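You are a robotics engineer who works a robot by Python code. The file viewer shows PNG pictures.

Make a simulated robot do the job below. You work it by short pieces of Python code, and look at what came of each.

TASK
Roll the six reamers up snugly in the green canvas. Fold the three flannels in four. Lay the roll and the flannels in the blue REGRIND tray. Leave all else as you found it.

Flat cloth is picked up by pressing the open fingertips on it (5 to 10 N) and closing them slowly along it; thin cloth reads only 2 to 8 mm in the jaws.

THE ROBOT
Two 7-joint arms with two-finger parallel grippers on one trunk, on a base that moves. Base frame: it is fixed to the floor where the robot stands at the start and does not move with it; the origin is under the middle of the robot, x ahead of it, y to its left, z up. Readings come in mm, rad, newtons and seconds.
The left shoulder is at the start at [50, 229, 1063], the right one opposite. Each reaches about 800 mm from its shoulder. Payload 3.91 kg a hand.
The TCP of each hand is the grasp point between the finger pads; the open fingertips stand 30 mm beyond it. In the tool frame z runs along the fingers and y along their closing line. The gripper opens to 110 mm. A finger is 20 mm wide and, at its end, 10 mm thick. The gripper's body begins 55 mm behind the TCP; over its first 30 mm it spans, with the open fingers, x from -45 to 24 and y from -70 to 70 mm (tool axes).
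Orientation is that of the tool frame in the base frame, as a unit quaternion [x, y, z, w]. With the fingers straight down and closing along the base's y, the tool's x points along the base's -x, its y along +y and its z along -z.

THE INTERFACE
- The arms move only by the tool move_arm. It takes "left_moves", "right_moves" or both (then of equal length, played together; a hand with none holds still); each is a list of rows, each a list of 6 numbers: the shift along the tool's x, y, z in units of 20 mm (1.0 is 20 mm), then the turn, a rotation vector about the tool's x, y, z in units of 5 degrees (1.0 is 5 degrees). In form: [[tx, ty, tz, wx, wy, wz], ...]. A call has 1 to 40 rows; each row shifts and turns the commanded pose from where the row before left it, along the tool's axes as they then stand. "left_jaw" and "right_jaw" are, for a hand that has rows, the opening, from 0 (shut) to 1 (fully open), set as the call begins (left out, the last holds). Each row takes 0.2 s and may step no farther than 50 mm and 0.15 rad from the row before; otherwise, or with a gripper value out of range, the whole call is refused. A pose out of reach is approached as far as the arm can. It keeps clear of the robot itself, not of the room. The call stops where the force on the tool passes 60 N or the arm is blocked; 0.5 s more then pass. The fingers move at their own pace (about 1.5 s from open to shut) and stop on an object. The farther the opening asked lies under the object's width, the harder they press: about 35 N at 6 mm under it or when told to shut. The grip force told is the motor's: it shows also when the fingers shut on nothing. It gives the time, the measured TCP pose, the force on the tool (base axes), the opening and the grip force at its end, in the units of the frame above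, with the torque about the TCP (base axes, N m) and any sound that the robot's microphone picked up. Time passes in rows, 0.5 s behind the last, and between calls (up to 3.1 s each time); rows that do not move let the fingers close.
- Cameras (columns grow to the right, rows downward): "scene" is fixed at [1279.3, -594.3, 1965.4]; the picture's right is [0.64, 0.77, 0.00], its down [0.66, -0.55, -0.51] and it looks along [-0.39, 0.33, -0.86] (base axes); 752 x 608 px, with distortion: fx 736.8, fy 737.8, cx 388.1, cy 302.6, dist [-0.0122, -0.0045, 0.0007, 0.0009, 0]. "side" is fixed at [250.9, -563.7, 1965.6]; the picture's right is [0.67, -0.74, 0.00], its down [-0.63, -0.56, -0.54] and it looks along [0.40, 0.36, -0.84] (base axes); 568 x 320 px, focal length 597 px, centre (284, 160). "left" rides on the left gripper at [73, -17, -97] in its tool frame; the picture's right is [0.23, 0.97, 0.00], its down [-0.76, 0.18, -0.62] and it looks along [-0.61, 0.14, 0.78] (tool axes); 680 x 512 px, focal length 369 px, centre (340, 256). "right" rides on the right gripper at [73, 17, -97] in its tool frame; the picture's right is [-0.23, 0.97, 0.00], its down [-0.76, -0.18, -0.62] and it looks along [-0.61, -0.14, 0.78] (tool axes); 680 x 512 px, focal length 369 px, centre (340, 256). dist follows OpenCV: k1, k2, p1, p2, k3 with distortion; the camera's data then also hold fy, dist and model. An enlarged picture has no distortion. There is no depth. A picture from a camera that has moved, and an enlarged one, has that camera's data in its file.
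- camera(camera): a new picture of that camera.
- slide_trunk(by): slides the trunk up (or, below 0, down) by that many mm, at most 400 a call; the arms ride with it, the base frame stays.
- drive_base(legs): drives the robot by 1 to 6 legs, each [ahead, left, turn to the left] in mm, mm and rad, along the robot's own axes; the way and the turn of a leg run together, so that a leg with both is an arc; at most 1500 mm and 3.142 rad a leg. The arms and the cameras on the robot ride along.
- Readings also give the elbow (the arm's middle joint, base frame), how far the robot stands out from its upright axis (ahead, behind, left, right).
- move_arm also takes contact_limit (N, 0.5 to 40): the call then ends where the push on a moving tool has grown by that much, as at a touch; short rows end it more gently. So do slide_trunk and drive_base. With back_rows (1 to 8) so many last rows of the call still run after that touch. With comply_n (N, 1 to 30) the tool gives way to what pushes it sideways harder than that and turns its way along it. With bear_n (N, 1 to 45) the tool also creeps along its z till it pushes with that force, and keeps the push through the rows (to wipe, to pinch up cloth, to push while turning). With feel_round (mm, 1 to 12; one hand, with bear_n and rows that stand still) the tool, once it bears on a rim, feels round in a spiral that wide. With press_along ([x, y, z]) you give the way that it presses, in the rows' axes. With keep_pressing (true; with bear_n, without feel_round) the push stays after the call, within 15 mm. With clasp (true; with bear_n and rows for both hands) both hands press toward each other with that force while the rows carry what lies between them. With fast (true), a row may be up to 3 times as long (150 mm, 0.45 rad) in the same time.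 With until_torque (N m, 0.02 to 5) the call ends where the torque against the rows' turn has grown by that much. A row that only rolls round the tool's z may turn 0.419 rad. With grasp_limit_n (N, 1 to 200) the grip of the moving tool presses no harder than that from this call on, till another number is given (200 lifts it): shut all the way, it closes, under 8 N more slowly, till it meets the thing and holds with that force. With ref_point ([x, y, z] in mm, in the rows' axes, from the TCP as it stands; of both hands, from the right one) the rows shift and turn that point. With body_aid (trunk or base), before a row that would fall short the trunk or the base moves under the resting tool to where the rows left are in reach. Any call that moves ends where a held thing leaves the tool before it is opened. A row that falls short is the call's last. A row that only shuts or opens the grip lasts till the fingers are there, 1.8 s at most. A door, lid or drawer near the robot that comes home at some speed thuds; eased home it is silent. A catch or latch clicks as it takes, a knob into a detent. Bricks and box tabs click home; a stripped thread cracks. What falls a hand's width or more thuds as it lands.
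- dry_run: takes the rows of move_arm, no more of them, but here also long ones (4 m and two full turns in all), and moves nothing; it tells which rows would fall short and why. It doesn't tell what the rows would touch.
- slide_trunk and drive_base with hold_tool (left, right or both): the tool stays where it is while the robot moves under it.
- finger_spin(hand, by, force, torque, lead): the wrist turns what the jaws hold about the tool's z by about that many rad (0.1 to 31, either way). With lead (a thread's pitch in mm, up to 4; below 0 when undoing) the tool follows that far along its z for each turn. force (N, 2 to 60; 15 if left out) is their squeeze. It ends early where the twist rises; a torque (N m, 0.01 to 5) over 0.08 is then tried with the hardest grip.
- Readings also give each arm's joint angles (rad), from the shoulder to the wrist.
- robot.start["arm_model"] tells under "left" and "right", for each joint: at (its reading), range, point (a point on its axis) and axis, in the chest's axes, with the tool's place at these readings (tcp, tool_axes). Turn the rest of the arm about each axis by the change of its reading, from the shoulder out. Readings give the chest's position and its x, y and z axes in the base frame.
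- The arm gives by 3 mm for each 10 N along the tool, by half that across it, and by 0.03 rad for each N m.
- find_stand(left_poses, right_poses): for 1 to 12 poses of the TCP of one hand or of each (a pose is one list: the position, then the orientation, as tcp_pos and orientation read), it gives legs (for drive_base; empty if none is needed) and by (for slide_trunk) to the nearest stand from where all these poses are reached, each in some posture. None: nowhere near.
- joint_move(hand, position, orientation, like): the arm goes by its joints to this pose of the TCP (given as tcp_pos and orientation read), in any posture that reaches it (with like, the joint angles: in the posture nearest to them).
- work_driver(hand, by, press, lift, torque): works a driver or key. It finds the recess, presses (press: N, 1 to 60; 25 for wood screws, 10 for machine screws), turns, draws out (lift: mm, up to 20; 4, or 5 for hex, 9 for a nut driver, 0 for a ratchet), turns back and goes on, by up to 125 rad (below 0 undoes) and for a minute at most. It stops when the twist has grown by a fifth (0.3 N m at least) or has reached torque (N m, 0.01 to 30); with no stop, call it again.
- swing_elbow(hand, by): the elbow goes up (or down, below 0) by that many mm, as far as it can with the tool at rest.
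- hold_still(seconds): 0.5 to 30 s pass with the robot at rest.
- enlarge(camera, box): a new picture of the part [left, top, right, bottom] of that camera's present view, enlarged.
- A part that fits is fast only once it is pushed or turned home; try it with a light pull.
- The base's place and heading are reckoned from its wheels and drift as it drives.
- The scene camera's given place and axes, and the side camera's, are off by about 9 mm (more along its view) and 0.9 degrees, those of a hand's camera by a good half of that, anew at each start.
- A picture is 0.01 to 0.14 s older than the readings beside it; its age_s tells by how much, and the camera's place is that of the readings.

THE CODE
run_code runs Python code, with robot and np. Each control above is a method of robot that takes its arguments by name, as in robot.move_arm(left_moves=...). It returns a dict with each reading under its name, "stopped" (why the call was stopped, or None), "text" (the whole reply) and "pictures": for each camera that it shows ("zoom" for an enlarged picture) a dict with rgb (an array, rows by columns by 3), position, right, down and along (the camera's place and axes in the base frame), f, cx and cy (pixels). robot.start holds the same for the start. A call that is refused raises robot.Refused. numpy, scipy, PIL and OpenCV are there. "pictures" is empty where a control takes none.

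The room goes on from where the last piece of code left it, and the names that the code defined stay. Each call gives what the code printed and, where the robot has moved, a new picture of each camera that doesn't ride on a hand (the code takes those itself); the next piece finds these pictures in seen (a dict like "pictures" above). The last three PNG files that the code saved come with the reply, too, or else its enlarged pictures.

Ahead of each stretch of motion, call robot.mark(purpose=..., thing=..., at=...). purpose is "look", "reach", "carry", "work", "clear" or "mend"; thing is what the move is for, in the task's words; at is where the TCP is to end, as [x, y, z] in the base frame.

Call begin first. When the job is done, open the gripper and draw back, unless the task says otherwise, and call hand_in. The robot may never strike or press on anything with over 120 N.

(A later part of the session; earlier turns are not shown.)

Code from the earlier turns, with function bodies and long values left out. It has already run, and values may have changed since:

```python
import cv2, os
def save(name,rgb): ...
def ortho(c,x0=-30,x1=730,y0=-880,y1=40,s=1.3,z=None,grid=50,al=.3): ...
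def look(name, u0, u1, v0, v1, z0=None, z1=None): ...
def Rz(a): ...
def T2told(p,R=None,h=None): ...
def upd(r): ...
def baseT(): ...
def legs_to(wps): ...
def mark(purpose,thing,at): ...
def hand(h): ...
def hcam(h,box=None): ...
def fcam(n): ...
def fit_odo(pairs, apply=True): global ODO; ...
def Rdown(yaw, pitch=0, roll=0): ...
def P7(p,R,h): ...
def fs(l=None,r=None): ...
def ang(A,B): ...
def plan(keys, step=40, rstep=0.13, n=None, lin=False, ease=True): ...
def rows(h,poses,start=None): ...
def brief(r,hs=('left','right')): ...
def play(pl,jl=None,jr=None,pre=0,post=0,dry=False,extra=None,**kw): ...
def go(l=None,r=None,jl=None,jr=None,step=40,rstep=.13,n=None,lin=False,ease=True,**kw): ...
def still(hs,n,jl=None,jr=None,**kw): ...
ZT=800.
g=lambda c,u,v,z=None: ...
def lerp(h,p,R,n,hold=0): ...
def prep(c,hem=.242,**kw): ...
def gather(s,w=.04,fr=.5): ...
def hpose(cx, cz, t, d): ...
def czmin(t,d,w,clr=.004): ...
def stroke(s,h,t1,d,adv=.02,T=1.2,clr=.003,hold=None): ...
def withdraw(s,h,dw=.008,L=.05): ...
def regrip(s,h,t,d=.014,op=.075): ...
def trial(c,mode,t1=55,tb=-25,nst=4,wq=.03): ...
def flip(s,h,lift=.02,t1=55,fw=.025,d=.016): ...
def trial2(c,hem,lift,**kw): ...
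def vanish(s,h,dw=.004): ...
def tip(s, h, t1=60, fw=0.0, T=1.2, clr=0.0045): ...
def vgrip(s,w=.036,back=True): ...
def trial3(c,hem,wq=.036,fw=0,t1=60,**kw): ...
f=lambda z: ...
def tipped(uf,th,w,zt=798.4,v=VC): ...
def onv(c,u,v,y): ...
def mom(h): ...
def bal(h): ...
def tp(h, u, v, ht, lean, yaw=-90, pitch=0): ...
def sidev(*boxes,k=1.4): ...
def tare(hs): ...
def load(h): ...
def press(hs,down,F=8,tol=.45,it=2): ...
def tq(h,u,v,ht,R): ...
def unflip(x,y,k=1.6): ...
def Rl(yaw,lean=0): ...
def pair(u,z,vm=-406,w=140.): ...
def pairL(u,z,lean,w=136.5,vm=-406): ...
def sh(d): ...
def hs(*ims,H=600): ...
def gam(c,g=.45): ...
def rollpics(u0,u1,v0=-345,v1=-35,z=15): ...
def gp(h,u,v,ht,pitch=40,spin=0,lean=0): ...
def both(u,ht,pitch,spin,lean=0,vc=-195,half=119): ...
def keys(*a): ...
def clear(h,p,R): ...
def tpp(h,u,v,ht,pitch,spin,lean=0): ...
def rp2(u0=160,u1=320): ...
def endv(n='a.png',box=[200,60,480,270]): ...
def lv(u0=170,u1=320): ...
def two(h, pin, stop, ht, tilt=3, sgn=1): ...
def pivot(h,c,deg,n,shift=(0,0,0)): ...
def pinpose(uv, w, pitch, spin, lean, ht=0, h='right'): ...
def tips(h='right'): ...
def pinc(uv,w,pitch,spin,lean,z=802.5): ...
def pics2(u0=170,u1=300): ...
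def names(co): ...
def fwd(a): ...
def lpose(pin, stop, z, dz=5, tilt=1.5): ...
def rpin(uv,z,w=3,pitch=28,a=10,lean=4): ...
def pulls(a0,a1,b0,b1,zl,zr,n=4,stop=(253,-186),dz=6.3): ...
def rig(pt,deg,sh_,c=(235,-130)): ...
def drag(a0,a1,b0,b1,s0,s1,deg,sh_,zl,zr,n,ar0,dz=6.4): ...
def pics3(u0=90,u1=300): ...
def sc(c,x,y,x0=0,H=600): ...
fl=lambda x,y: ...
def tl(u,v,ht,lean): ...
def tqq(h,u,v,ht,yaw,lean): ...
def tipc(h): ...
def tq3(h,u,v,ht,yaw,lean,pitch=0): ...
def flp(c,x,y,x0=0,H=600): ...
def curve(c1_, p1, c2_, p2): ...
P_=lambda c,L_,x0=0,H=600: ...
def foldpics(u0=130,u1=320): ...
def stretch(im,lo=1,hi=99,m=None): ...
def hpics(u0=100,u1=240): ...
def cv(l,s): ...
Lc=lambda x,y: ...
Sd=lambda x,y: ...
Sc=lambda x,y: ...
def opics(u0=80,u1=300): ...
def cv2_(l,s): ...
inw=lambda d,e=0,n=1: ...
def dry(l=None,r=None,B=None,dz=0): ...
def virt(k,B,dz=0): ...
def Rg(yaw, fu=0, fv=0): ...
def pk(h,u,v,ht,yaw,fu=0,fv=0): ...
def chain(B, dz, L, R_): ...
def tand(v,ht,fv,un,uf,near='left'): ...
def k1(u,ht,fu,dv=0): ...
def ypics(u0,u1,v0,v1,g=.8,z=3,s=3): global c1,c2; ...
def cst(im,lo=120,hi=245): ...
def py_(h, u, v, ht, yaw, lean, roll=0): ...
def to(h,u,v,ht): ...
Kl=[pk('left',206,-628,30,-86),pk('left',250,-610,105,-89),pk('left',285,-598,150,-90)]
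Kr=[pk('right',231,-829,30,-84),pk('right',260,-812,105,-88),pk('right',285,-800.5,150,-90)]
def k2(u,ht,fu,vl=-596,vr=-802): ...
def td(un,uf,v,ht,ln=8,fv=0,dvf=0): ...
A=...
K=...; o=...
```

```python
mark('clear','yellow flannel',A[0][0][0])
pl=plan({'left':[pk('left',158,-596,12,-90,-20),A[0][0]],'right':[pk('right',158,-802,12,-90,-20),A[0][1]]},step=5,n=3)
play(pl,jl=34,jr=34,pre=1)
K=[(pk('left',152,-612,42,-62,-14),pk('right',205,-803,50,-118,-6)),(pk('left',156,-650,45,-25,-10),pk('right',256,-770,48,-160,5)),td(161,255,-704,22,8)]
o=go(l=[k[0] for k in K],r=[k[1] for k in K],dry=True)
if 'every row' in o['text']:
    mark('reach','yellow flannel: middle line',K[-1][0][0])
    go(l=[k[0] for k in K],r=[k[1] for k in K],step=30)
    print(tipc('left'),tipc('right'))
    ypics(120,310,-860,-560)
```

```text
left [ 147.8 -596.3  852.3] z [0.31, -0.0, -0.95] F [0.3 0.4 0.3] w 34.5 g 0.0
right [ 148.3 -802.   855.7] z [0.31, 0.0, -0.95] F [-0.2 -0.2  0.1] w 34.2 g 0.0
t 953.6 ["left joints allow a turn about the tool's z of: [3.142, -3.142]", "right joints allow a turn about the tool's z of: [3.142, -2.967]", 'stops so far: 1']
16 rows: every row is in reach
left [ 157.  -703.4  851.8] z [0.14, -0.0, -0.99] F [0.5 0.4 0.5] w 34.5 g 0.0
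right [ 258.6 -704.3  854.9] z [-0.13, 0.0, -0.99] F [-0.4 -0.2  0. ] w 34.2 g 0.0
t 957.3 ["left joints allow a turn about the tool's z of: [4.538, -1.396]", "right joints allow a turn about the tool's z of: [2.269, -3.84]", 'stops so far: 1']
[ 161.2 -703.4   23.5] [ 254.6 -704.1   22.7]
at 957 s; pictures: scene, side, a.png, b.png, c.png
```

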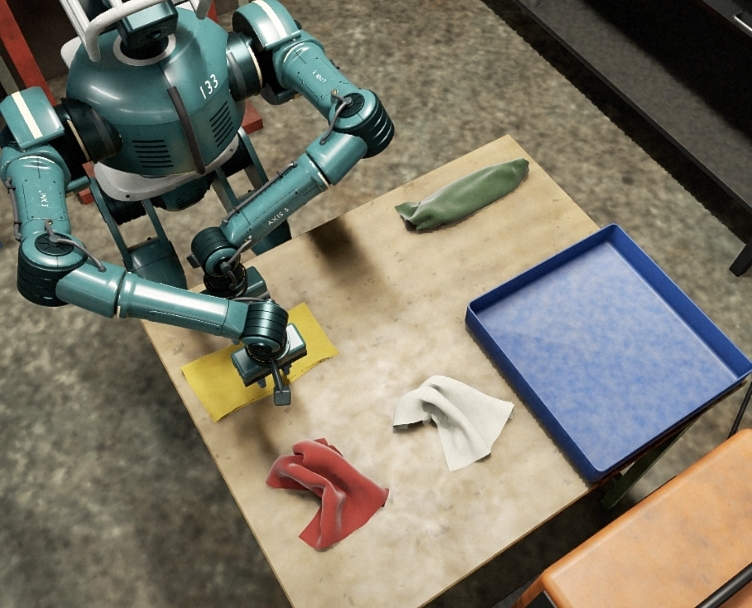

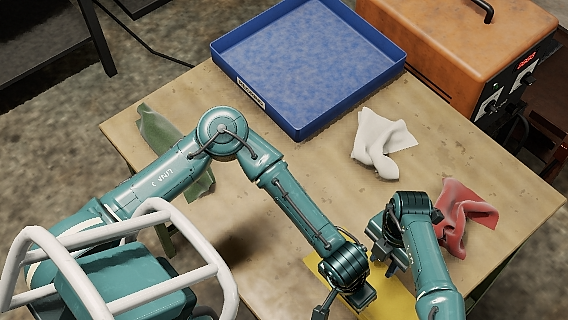

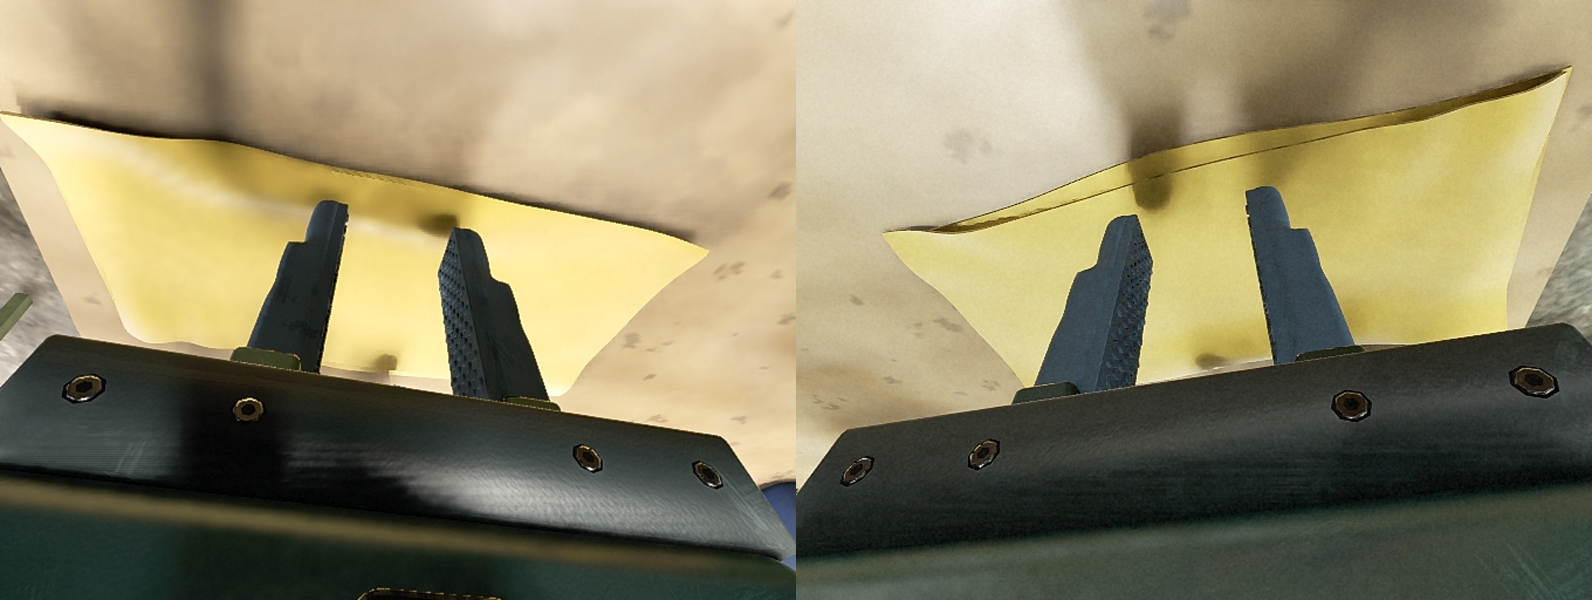

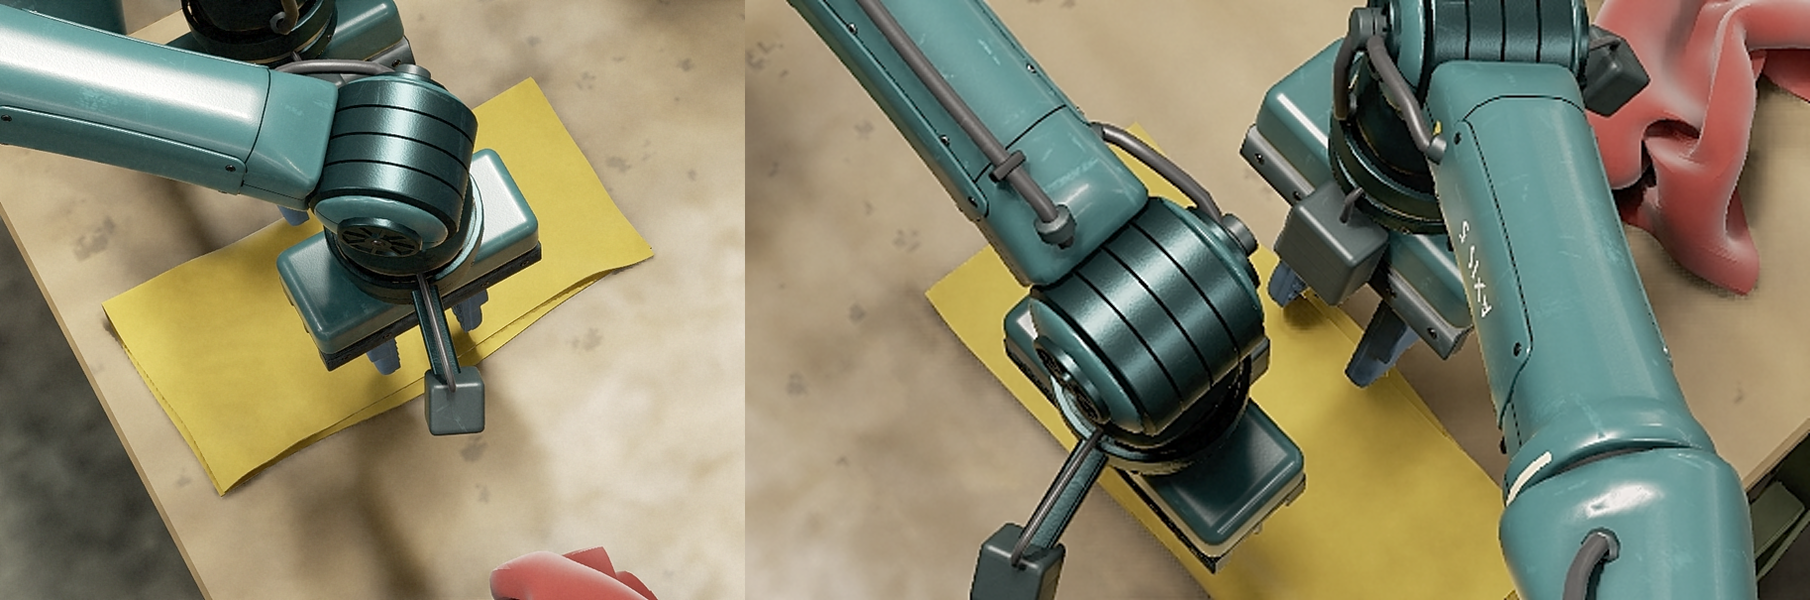

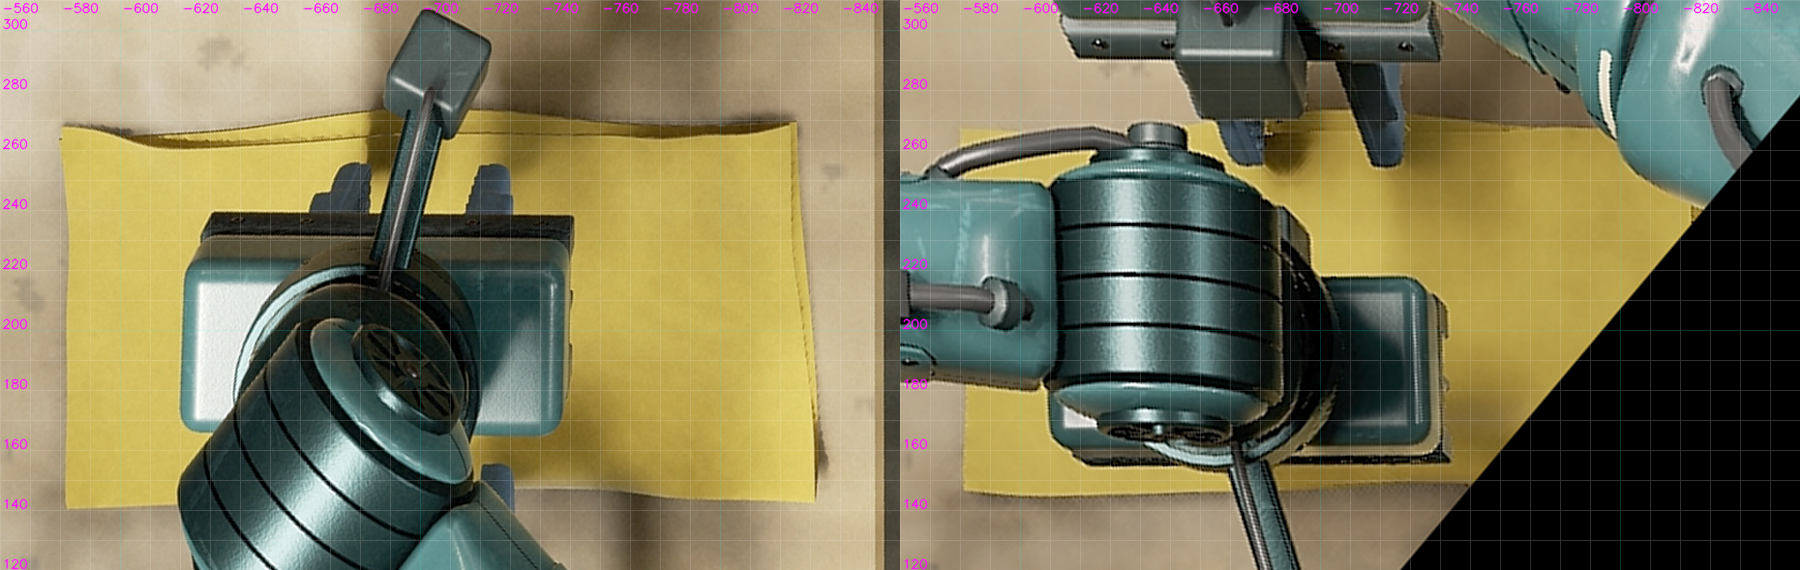

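```python
cl=hcam('left');cr=hcam('right')
a=ortho(cl,120,220,-860,-560,5,ZT+2,10,.12);b=ortho(cr,200,300,-860,-560,5,ZT+5,10,.12)
for im,h,u1 in((a,'left',220),(b,'right',300)):
    t=tipc(h);cv2.drawMarker(im,(int((-560-t[1])*5),int((u1-t[0])*5)),(255,0,0),0,20,2)
save('b.png',np.vstack([b,a]))
```

```text
at 957 s; pictures: b.png
```

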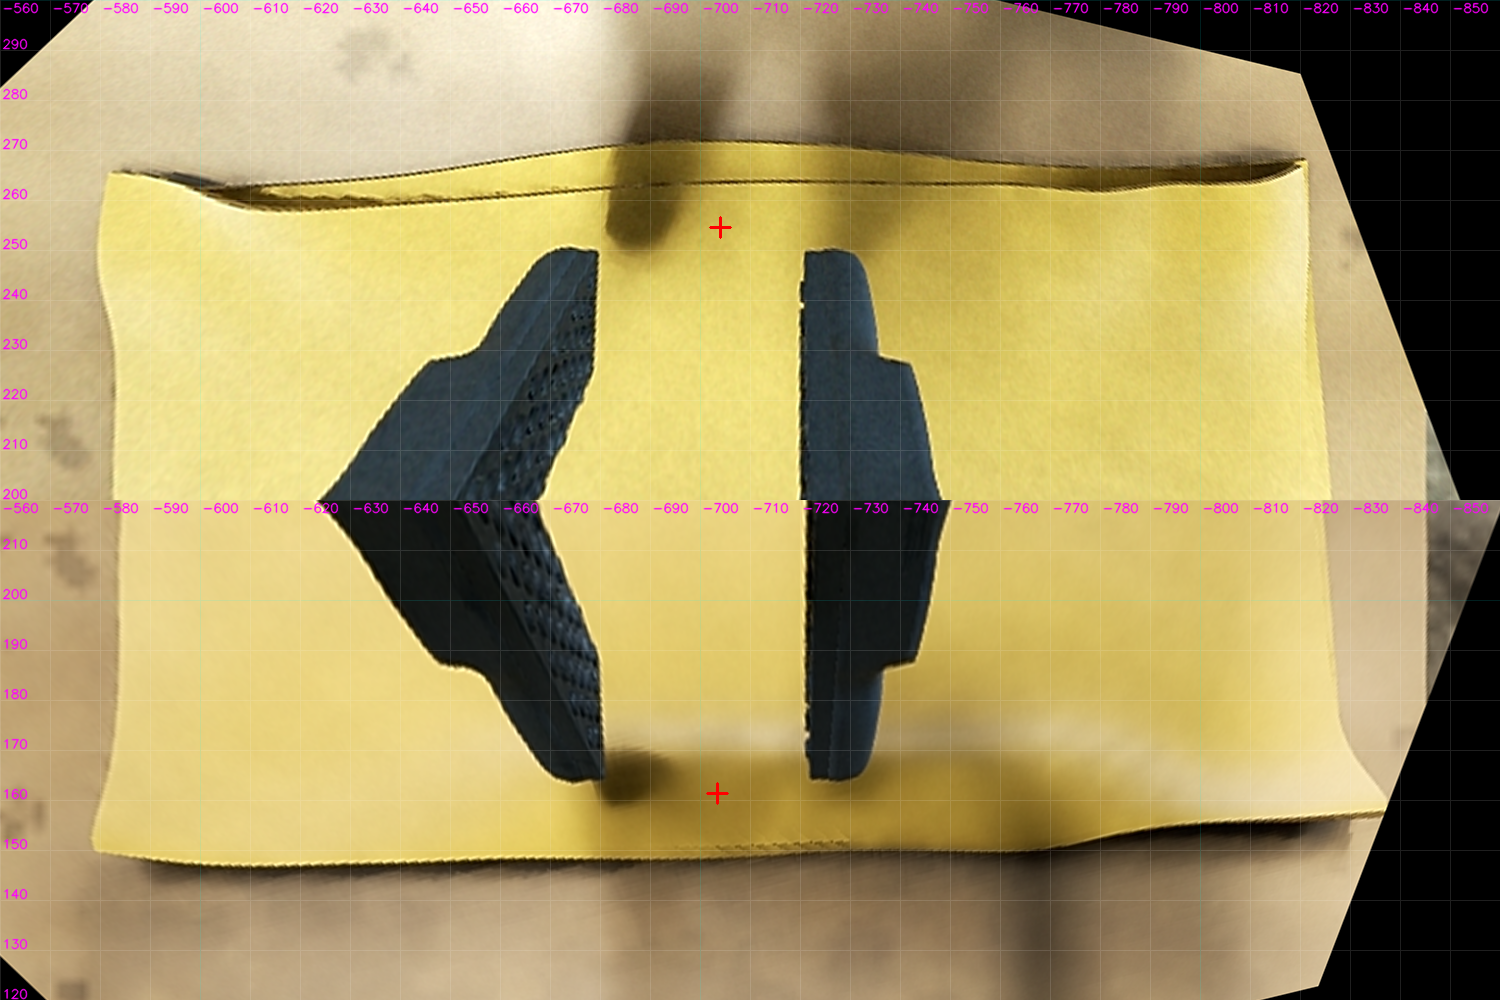

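```python
Kl=[py_('left',162.5,-705.3,6,2,-8)];Kr=[py_('right',250,-701.7,6,-178,-8)]
print(Kr[0][1][:,2],Kl[0][1][:,2])
mark('reach','yellow flannel: middle line',Kl[0][0])
go(l=Kl,r=Kr,n=3)
press(['left','right'],5,F=7,it=1)
still(['left','right'],7,jl=0,jr=0,bear_n=7)
print(tipc('left'),tipc('right'))
ypics(120,310,-860,-560)
```

```text
[-0.1 -0.  -1. ] [ 0.1  0.  -1. ]
left [ 158.7 -705.5  835.7] z [0.14, 0.0, -0.99] F [0.2 0.4 0.6] w 34.5 g 0.1
right [ 254.4 -701.5  839.5] z [-0.14, -0.01, -0.99] F [-0.8 -0.5  0.2] w 34.2 g 0.1
t 958.4 ["left joints allow a turn about the tool's z of: [4.538, -1.396]", "right joints allow a turn about the tool's z of: [2.269, -3.84]", 'stops so far: 1']
left [ 159.2 -705.9  830.2] z [0.14, 0.0, -0.99] F [0.3 1.1 7.8] w 34.2 g 0.0
right [ 254.  -701.7  835.3] z [-0.14, -0.01, -0.99] F [ 0.2 -0.1  7.7] w 34.2 g 0.3
t 959.6 ["left joints allow a turn about the tool's z of: [4.538, -1.396]", "right joints allow a turn about the tool's z of: [2.269, -3.84]", 'stops so far: 1']
left balance 0.07 N 7.1 corr 0
right balance 0.09 N 7.6 corr 0
left [ 159.4 -706.5  830.3] z [0.14, -0.0, -0.99] F [-0.1 -0.2  6.9] w 7.5 g 18.1
right [ 253.5 -701.5  835.3] z [-0.14, -0.0, -0.99] F [0.6 0.4 7.1] w 2.1 g 35.1
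t 966.1 ["left joints allow a turn about the tool's z of: [4.538, -1.396]", "right joints allow a turn about the tool's z of: [2.269, -3.84]", 'stops so far: 1']
[ 163.6 -706.5    2. ] [ 249.4 -701.6    3.1]
at 966 s; pictures: scene, side, a.png, b.png, c.png
```

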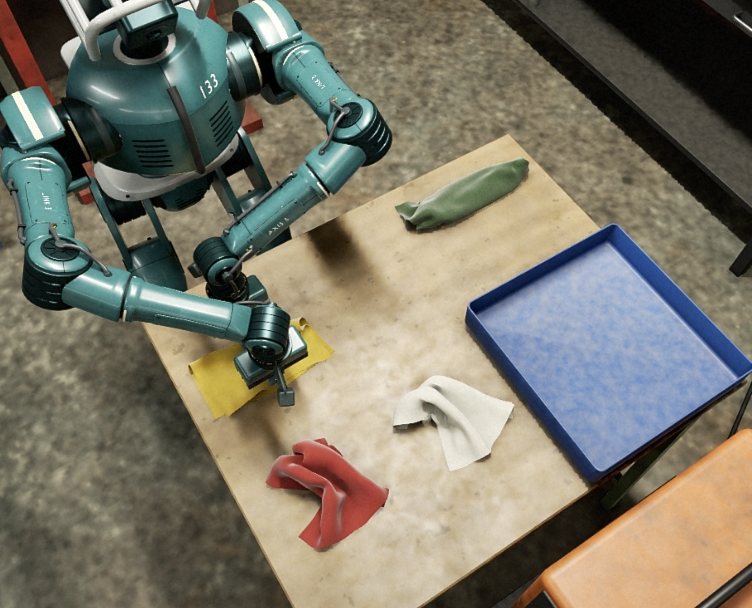

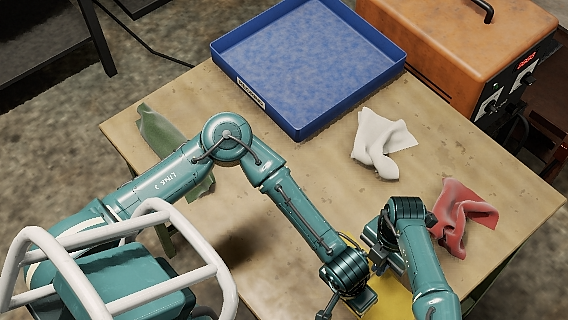

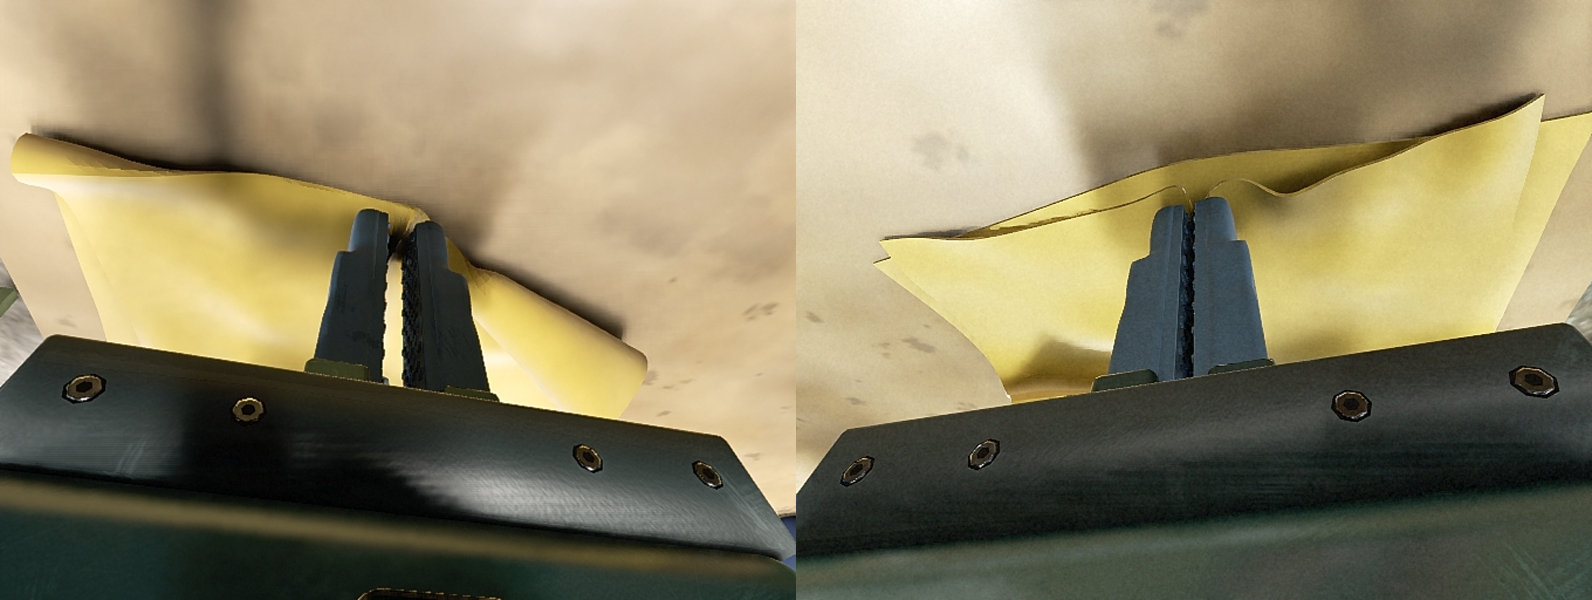

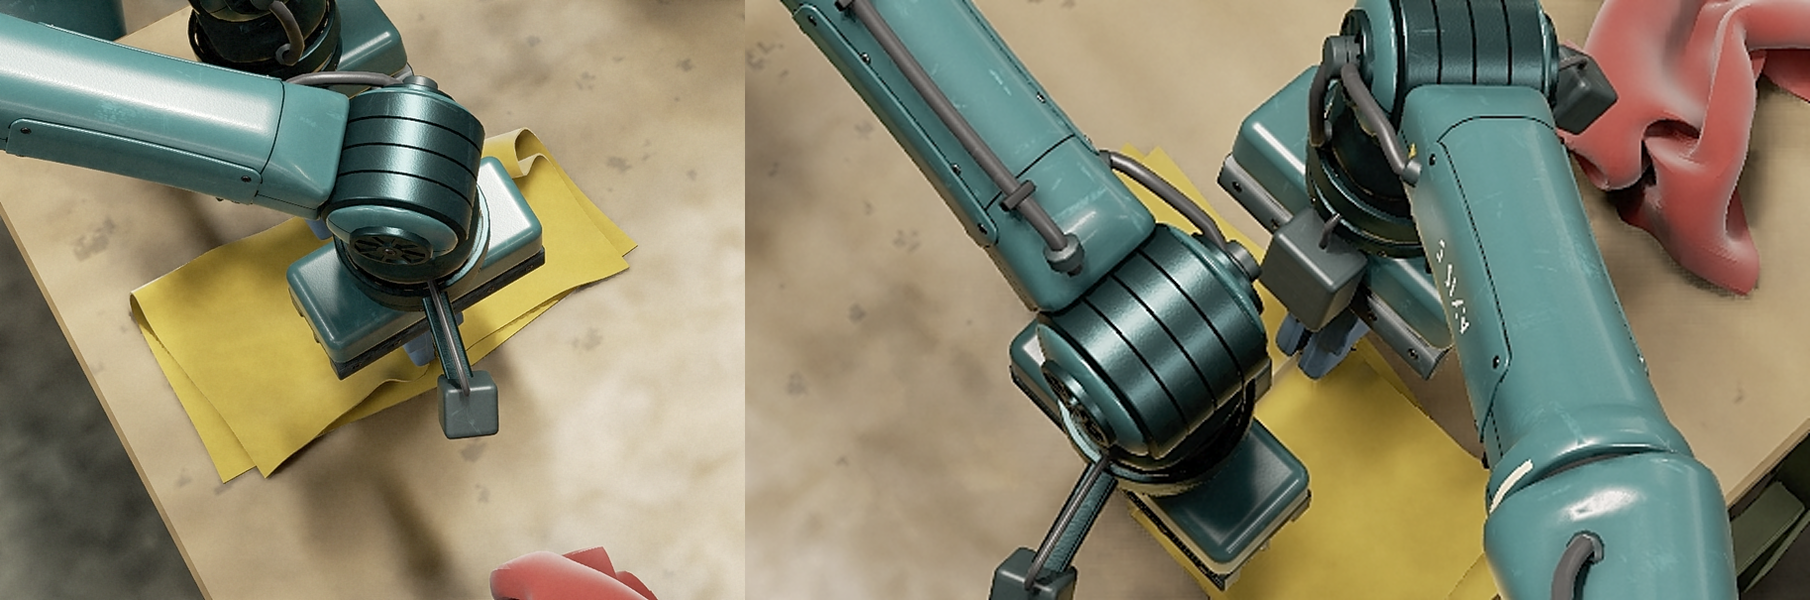

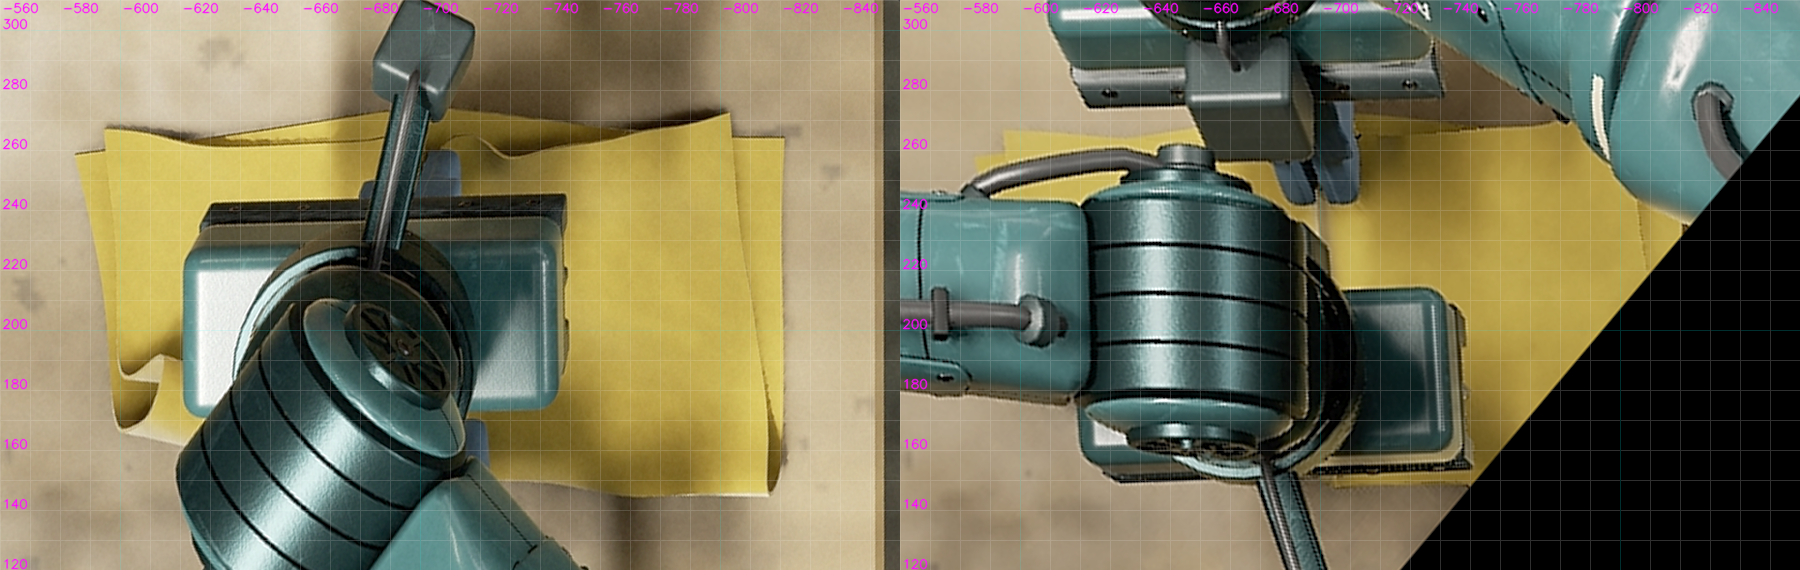

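```python
cl=hcam('left',[230,140,450,300]);cr=hcam('right',[230,110,450,270])
save('a.png',hs(gam(cl,1.0),gam(cr,1.0)))
cl=hcam('left');cr=hcam('right')
a=ortho(cl,120,220,-860,-560,5,ZT+2,10,.12);b=ortho(cr,200,300,-860,-560,5,ZT+5,10,.12)
for im,h,u1 in((a,'left',220),(b,'right',300)):
    t=tipc(h);cv2.drawMarker(im,(int((-560-t[1])*5),int((u1-t[0])*5)),(255,0,0),0,20,2)
save('b.png',np.vstack([b,a]))
```

```text
at 966 s; pictures: a.png, b.png
```

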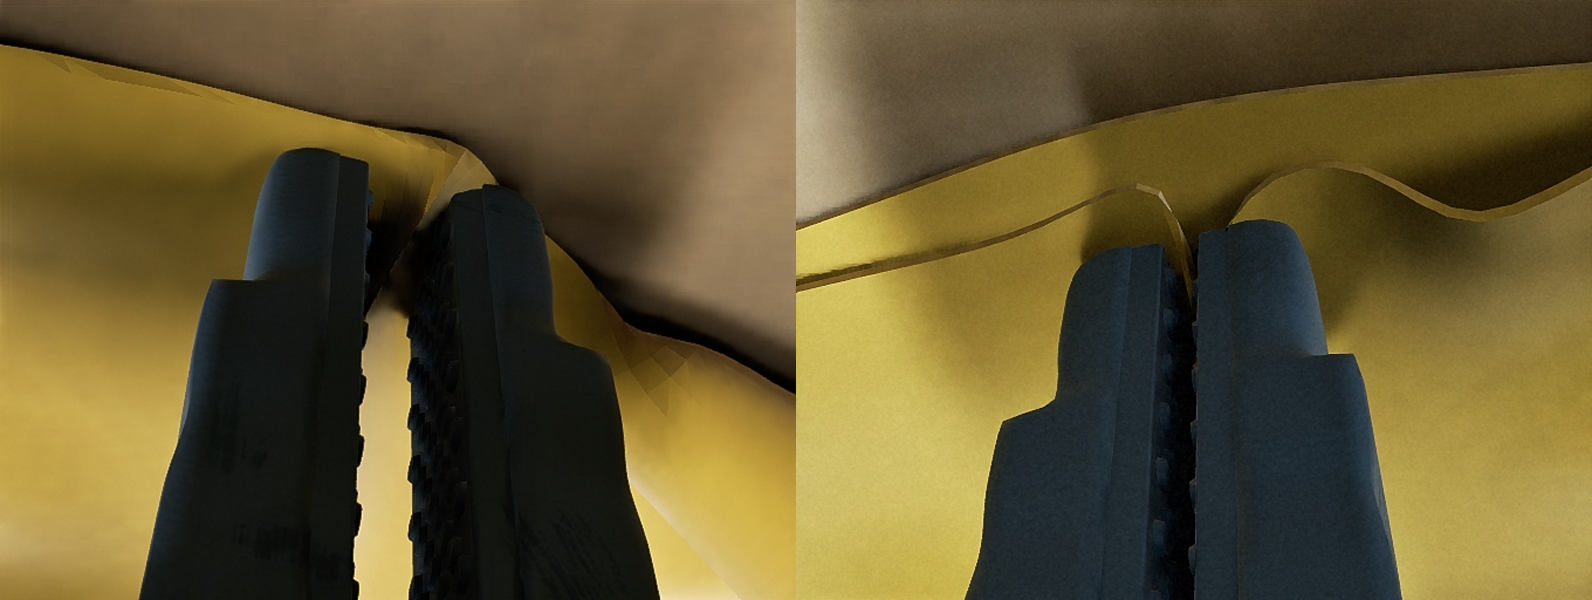

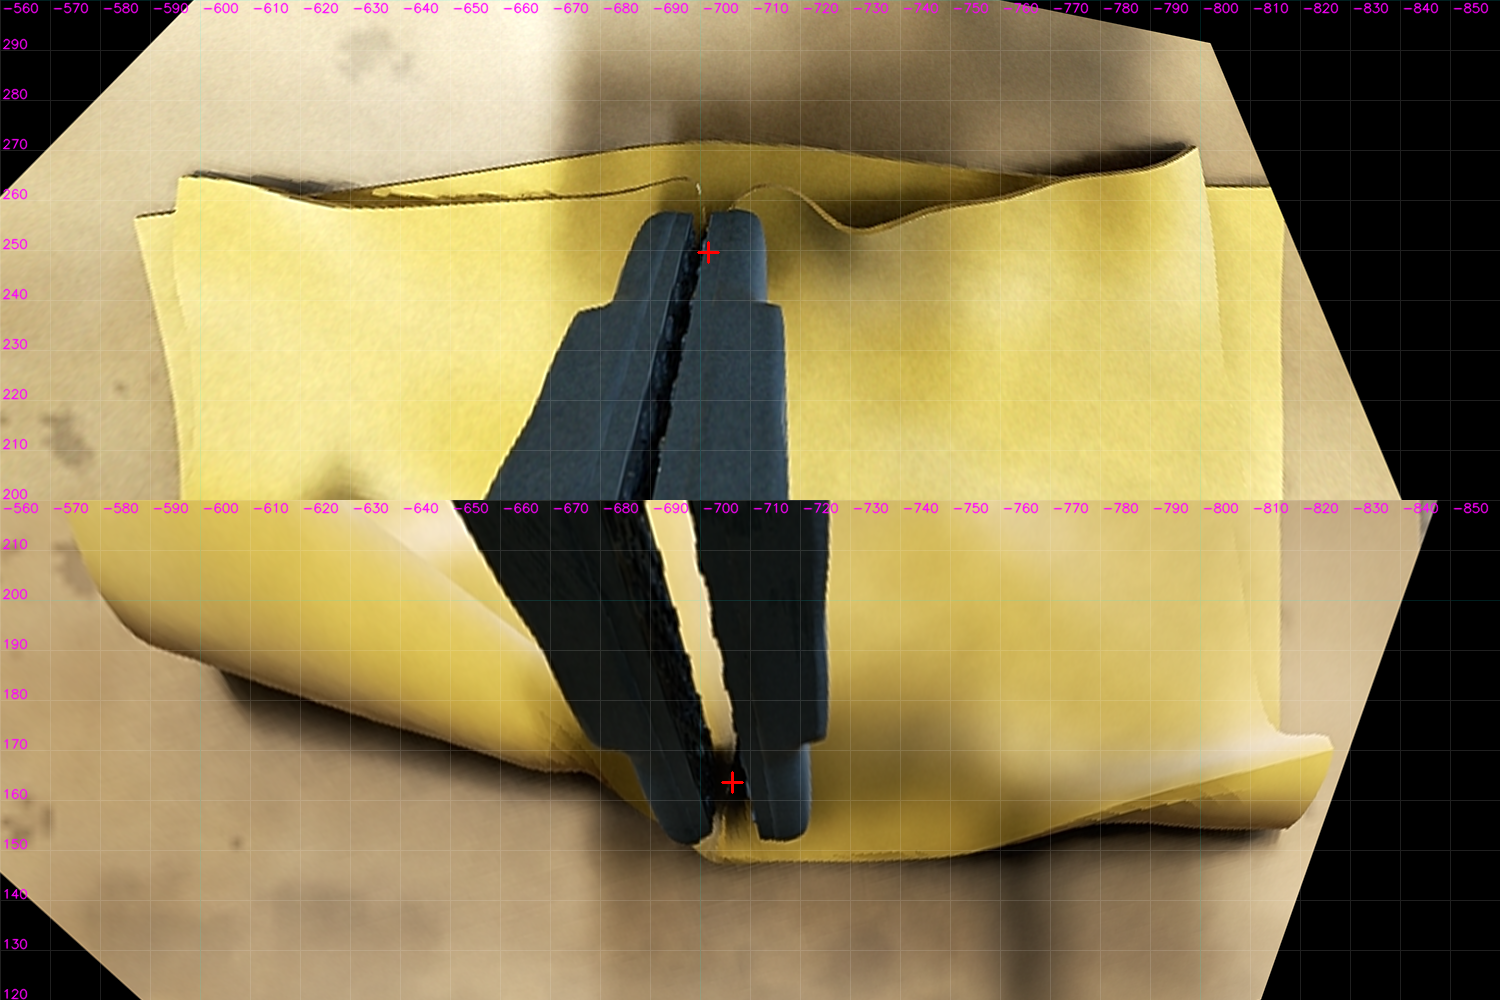

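```python
mark('mend','yellow flannel',hand('left')[0])
still(['left','right'],5,jl=35,jr=35,bear_n=5)
K=[td(163,251,-703,26,8),td(168,251,-660,36,8),td(172,251,-592,22,8)]
o=go(l=[k[0] for k in K],r=[k[1] for k in K],dry=True)
if 'every row' in o['text']:
    mark('reach','yellow flannel: left end',K[-1][0][0])
    go(l=[k[0] for k in K],r=[k[1] for k in K],step=[14,30,30])
    print(tipc('left'),tipc('right'))
    ypics(120,310,-860,-560)
```

```text
left [ 159.4 -705.8  830.3] z [0.14, -0.0, -0.99] F [0.7 1.1 4.6] w 34.2 g 0.0
right [ 254.  -702.   835.4] z [-0.14, -0.01, -0.99] F [ 0.2 -1.7  6.7] w 34.8 g 0.1
t 967.7 ["left joints allow a turn about the tool's z of: [4.538, -1.396]", "right joints allow a turn about the tool's z of: [2.269, -3.84]", 'stops so far: 1']
5 rows: every row is in reach
left [ 166.9 -591.8  849.5] z [0.14, 0.0, -0.99] F [0.4 0.2 0.5] w 34.5 g 0.1
right [ 254.3 -591.9  852.7] z [-0.14, -0.0, -0.99] F [-0.2 -0.3  0.2] w 35.1 g 0.0
t 969.6 ["left joints allow a turn about the tool's z of: [4.363, -1.571]", "right joints allow a turn about the tool's z of: [2.269, -4.014]", 'stops so far: 1']
[ 171.2 -591.7   21.2] [ 250.  -592.    20.5]
at 970 s; pictures: scene, side, a.png, b.png, c.png
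```

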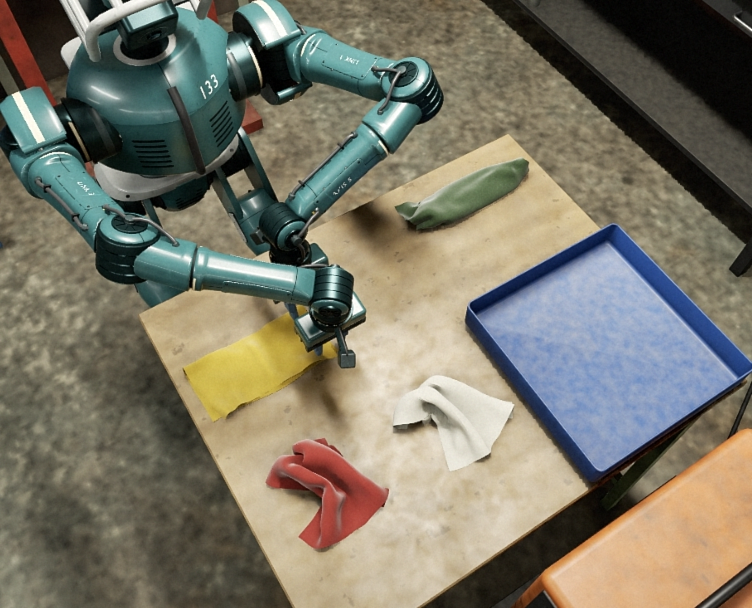

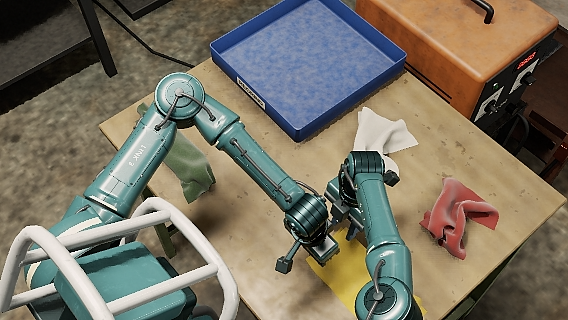

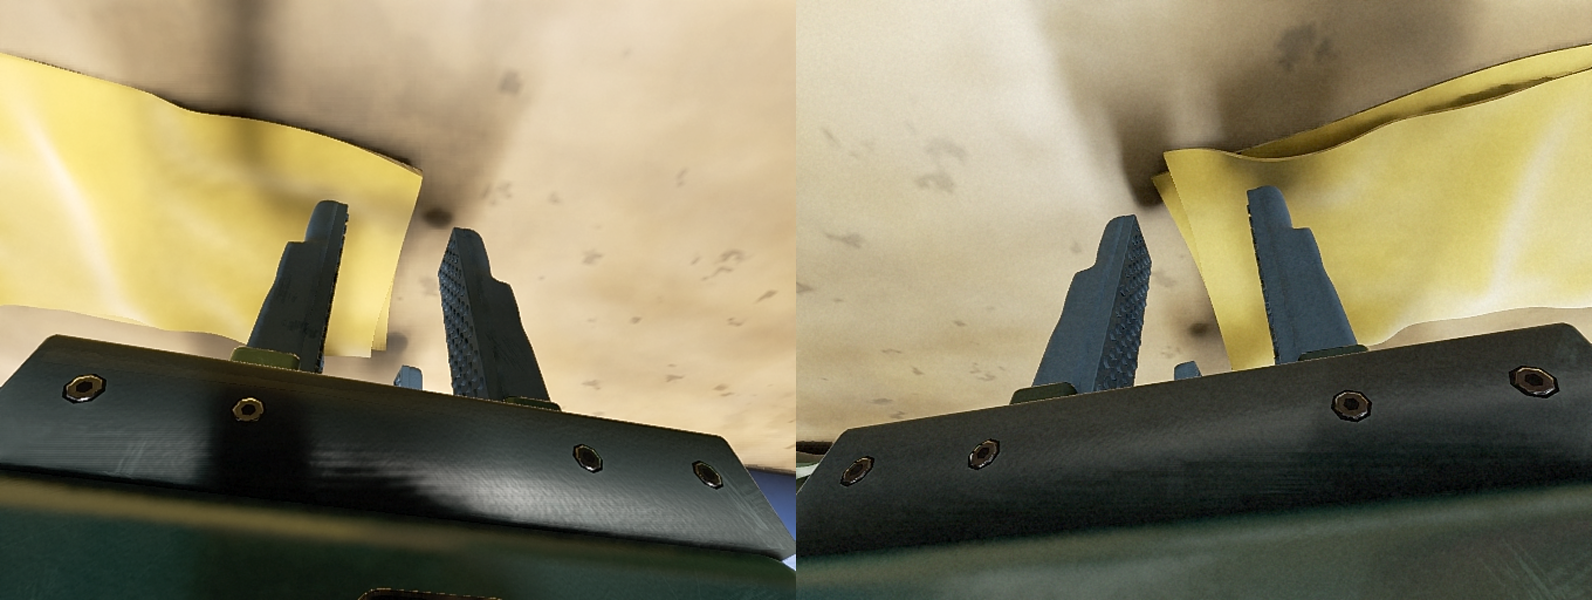

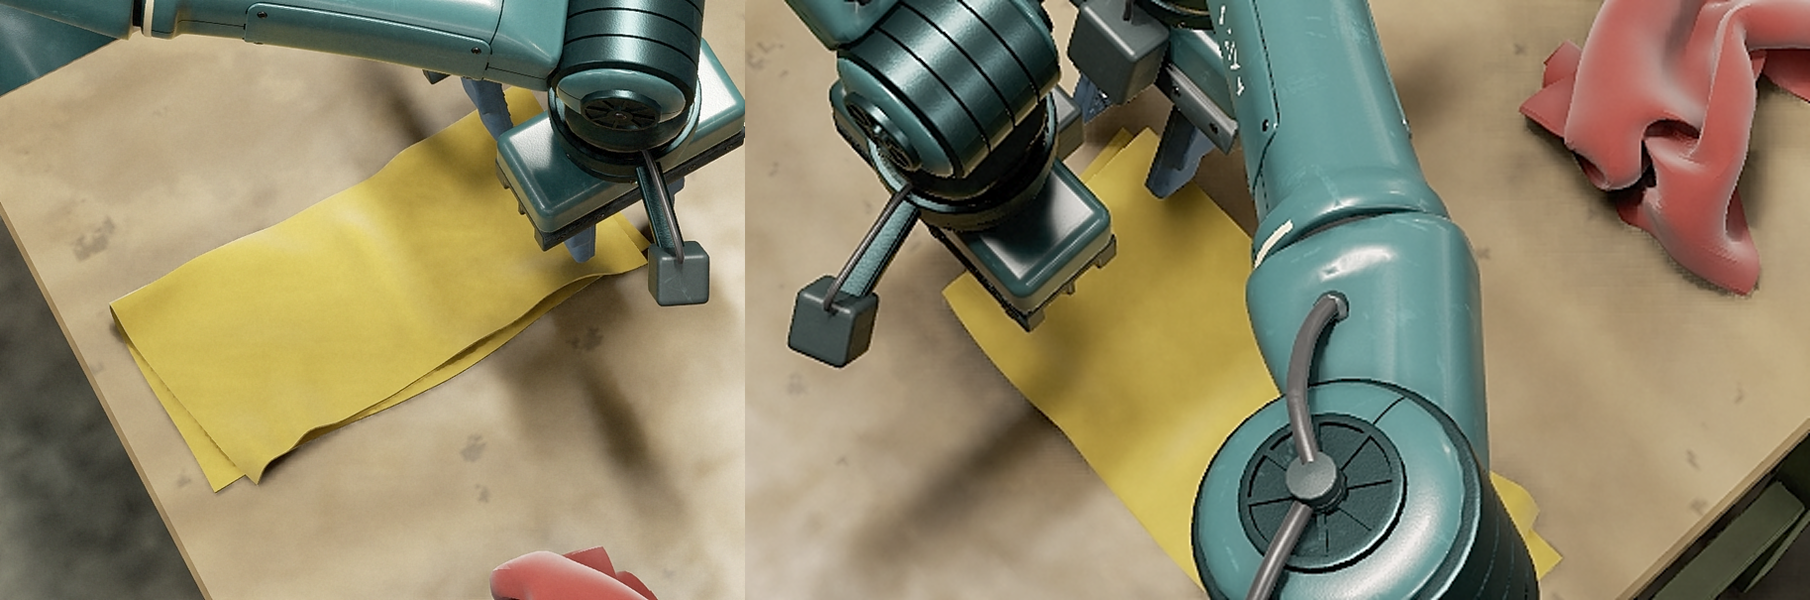

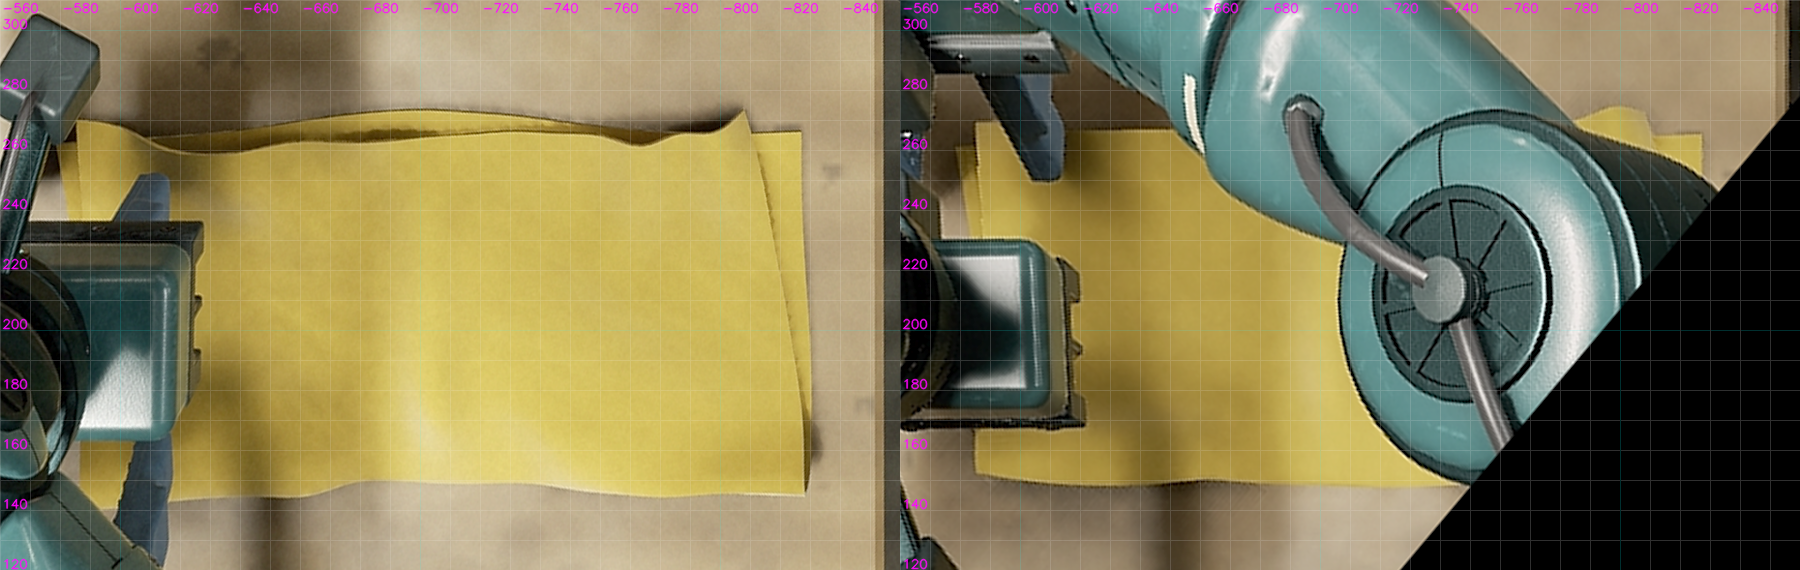

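```python
def tpics(v0,v1,un=(120,220),uf=(200,300),s=5):
    global cl,cr
    cl=hcam('left');cr=hcam('right')
    a=ortho(cl,*un,v0,v1,s,ZT+1,10,.12);b=ortho(cr,*uf,v0,v1,s,ZT+5,10,.12)
    for im,h,u1 in((a,'left',un[1]),(b,'right',uf[1])):
        t=tipc(h);cv2.drawMarker(im,(int((v1-t[1])*s),int((u1-t[0])*s)),(255,0,0),0,20,2)
    save('b.png',np.vstack([b,a]))
tpics(-680,-530)
```

```text
at 970 s; pictures: b.png
```

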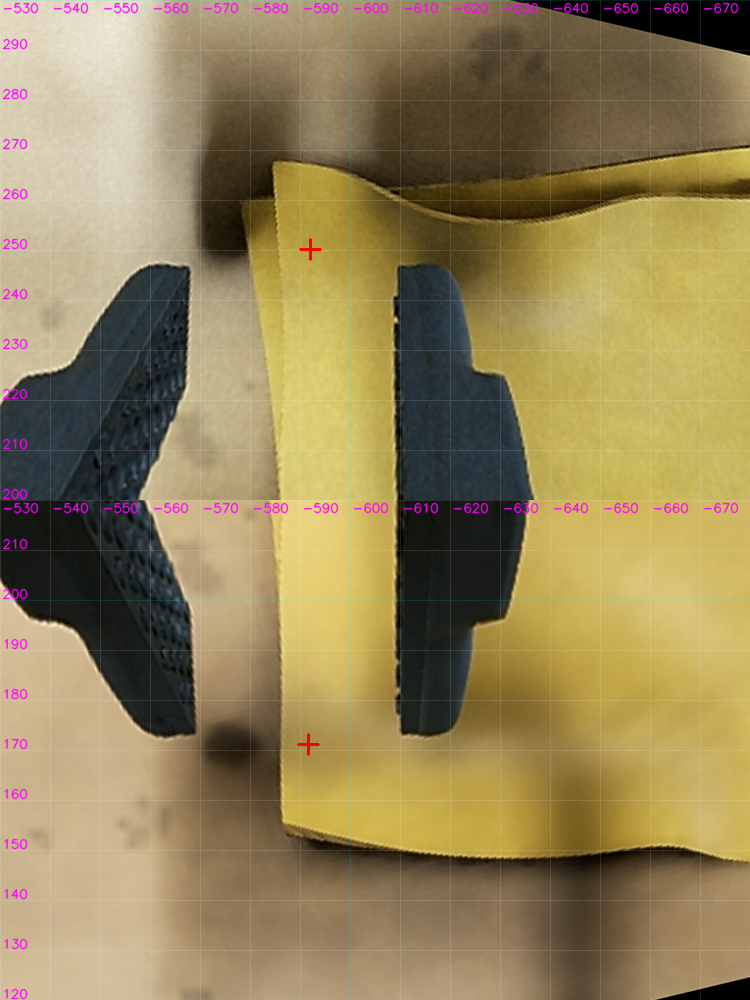

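```python
Kl=[py_('left',171.5,-595,6,0,-8)];Kr=[py_('right',250,-590.5,6,-180,-8)]
mark('reach','yellow flannel: left end',Kl[0][0])
go(l=Kl,r=Kr,n=3,jl=25,jr=29)
press(['left','right'],5,F=7,it=1)
sq=lambda d:[[0,d*a/20,0,0,0,0] for a in(.7,.3)]+[[0]*6]*4
r=upd(robot.move_arm(left_moves=sq(-10),right_moves=sq(12),left_jaw=0,right_jaw=0,bear_n=7));brief(r,['left','right'])
print(tipc('left'),tipc('right'))
ypics(120,310,-860,-560)
cl=hcam('left',[230,140,450,300]);cr=hcam('right',[230,110,450,270])
save('b.png',hs(gam(cl,.9),gam(cr,.9)))
```

```text
left [ 167.9 -595.   835.8] z [0.14, 0.01, -0.99] F [0.3 0.2 0.8] w 24.6 g 0.0
right [ 254.  -591.   839.4] z [-0.14, 0.0, -0.99] F [-0.4 -0.3  0.1] w 29.1 g 0.0
t 970.8 ["left joints allow a turn about the tool's z of: [4.363, -1.396]", "right joints allow a turn about the tool's z of: [2.269, -4.014]", 'stops so far: 1']
left [ 168.7 -595.6  830.7] z [0.14, 0.0, -0.99] F [-0.3  1.7  8. ] w 24.3 g 0.0
right [ 253.6 -590.5  835. ] z [-0.13, -0.0, -0.99] F [ 0.4 -1.8  8.1] w 29.4 g 0.9
t 971.9 ["left joints allow a turn about the tool's z of: [4.363, -1.396]", "right joints allow a turn about the tool's z of: [2.269, -4.014]", 'stops so far: 1']
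left balance 0.86 N 7.2 corr 0.33
right balance -1.08 N 8.0 corr -0.53
left balance 0.8 N 6.0 corr 0.14
right balance -0.7 N 6.7 corr -0.16
left [ 170.2 -604.5  831.2] z [0.15, -0.0, -0.99] F [2.9 2.9 9.1] w 1.8 g 34.5
right [ 252.3 -601.5  836.5] z [-0.14, -0.0, -0.99] F [-1.5 -0.4  5.2] w 1.5 g 34.9
t 974.6 ["left joints allow a turn about the tool's z of: [4.363, -1.396]", "right joints allow a turn about the tool's z of: [2.269, -3.142]", 'stops so far: 1']
[ 174.6 -604.6    2.9] [ 248.1 -601.6    4.3]
at 975 s; pictures: scene, side, a.png, c.png, b.png
```

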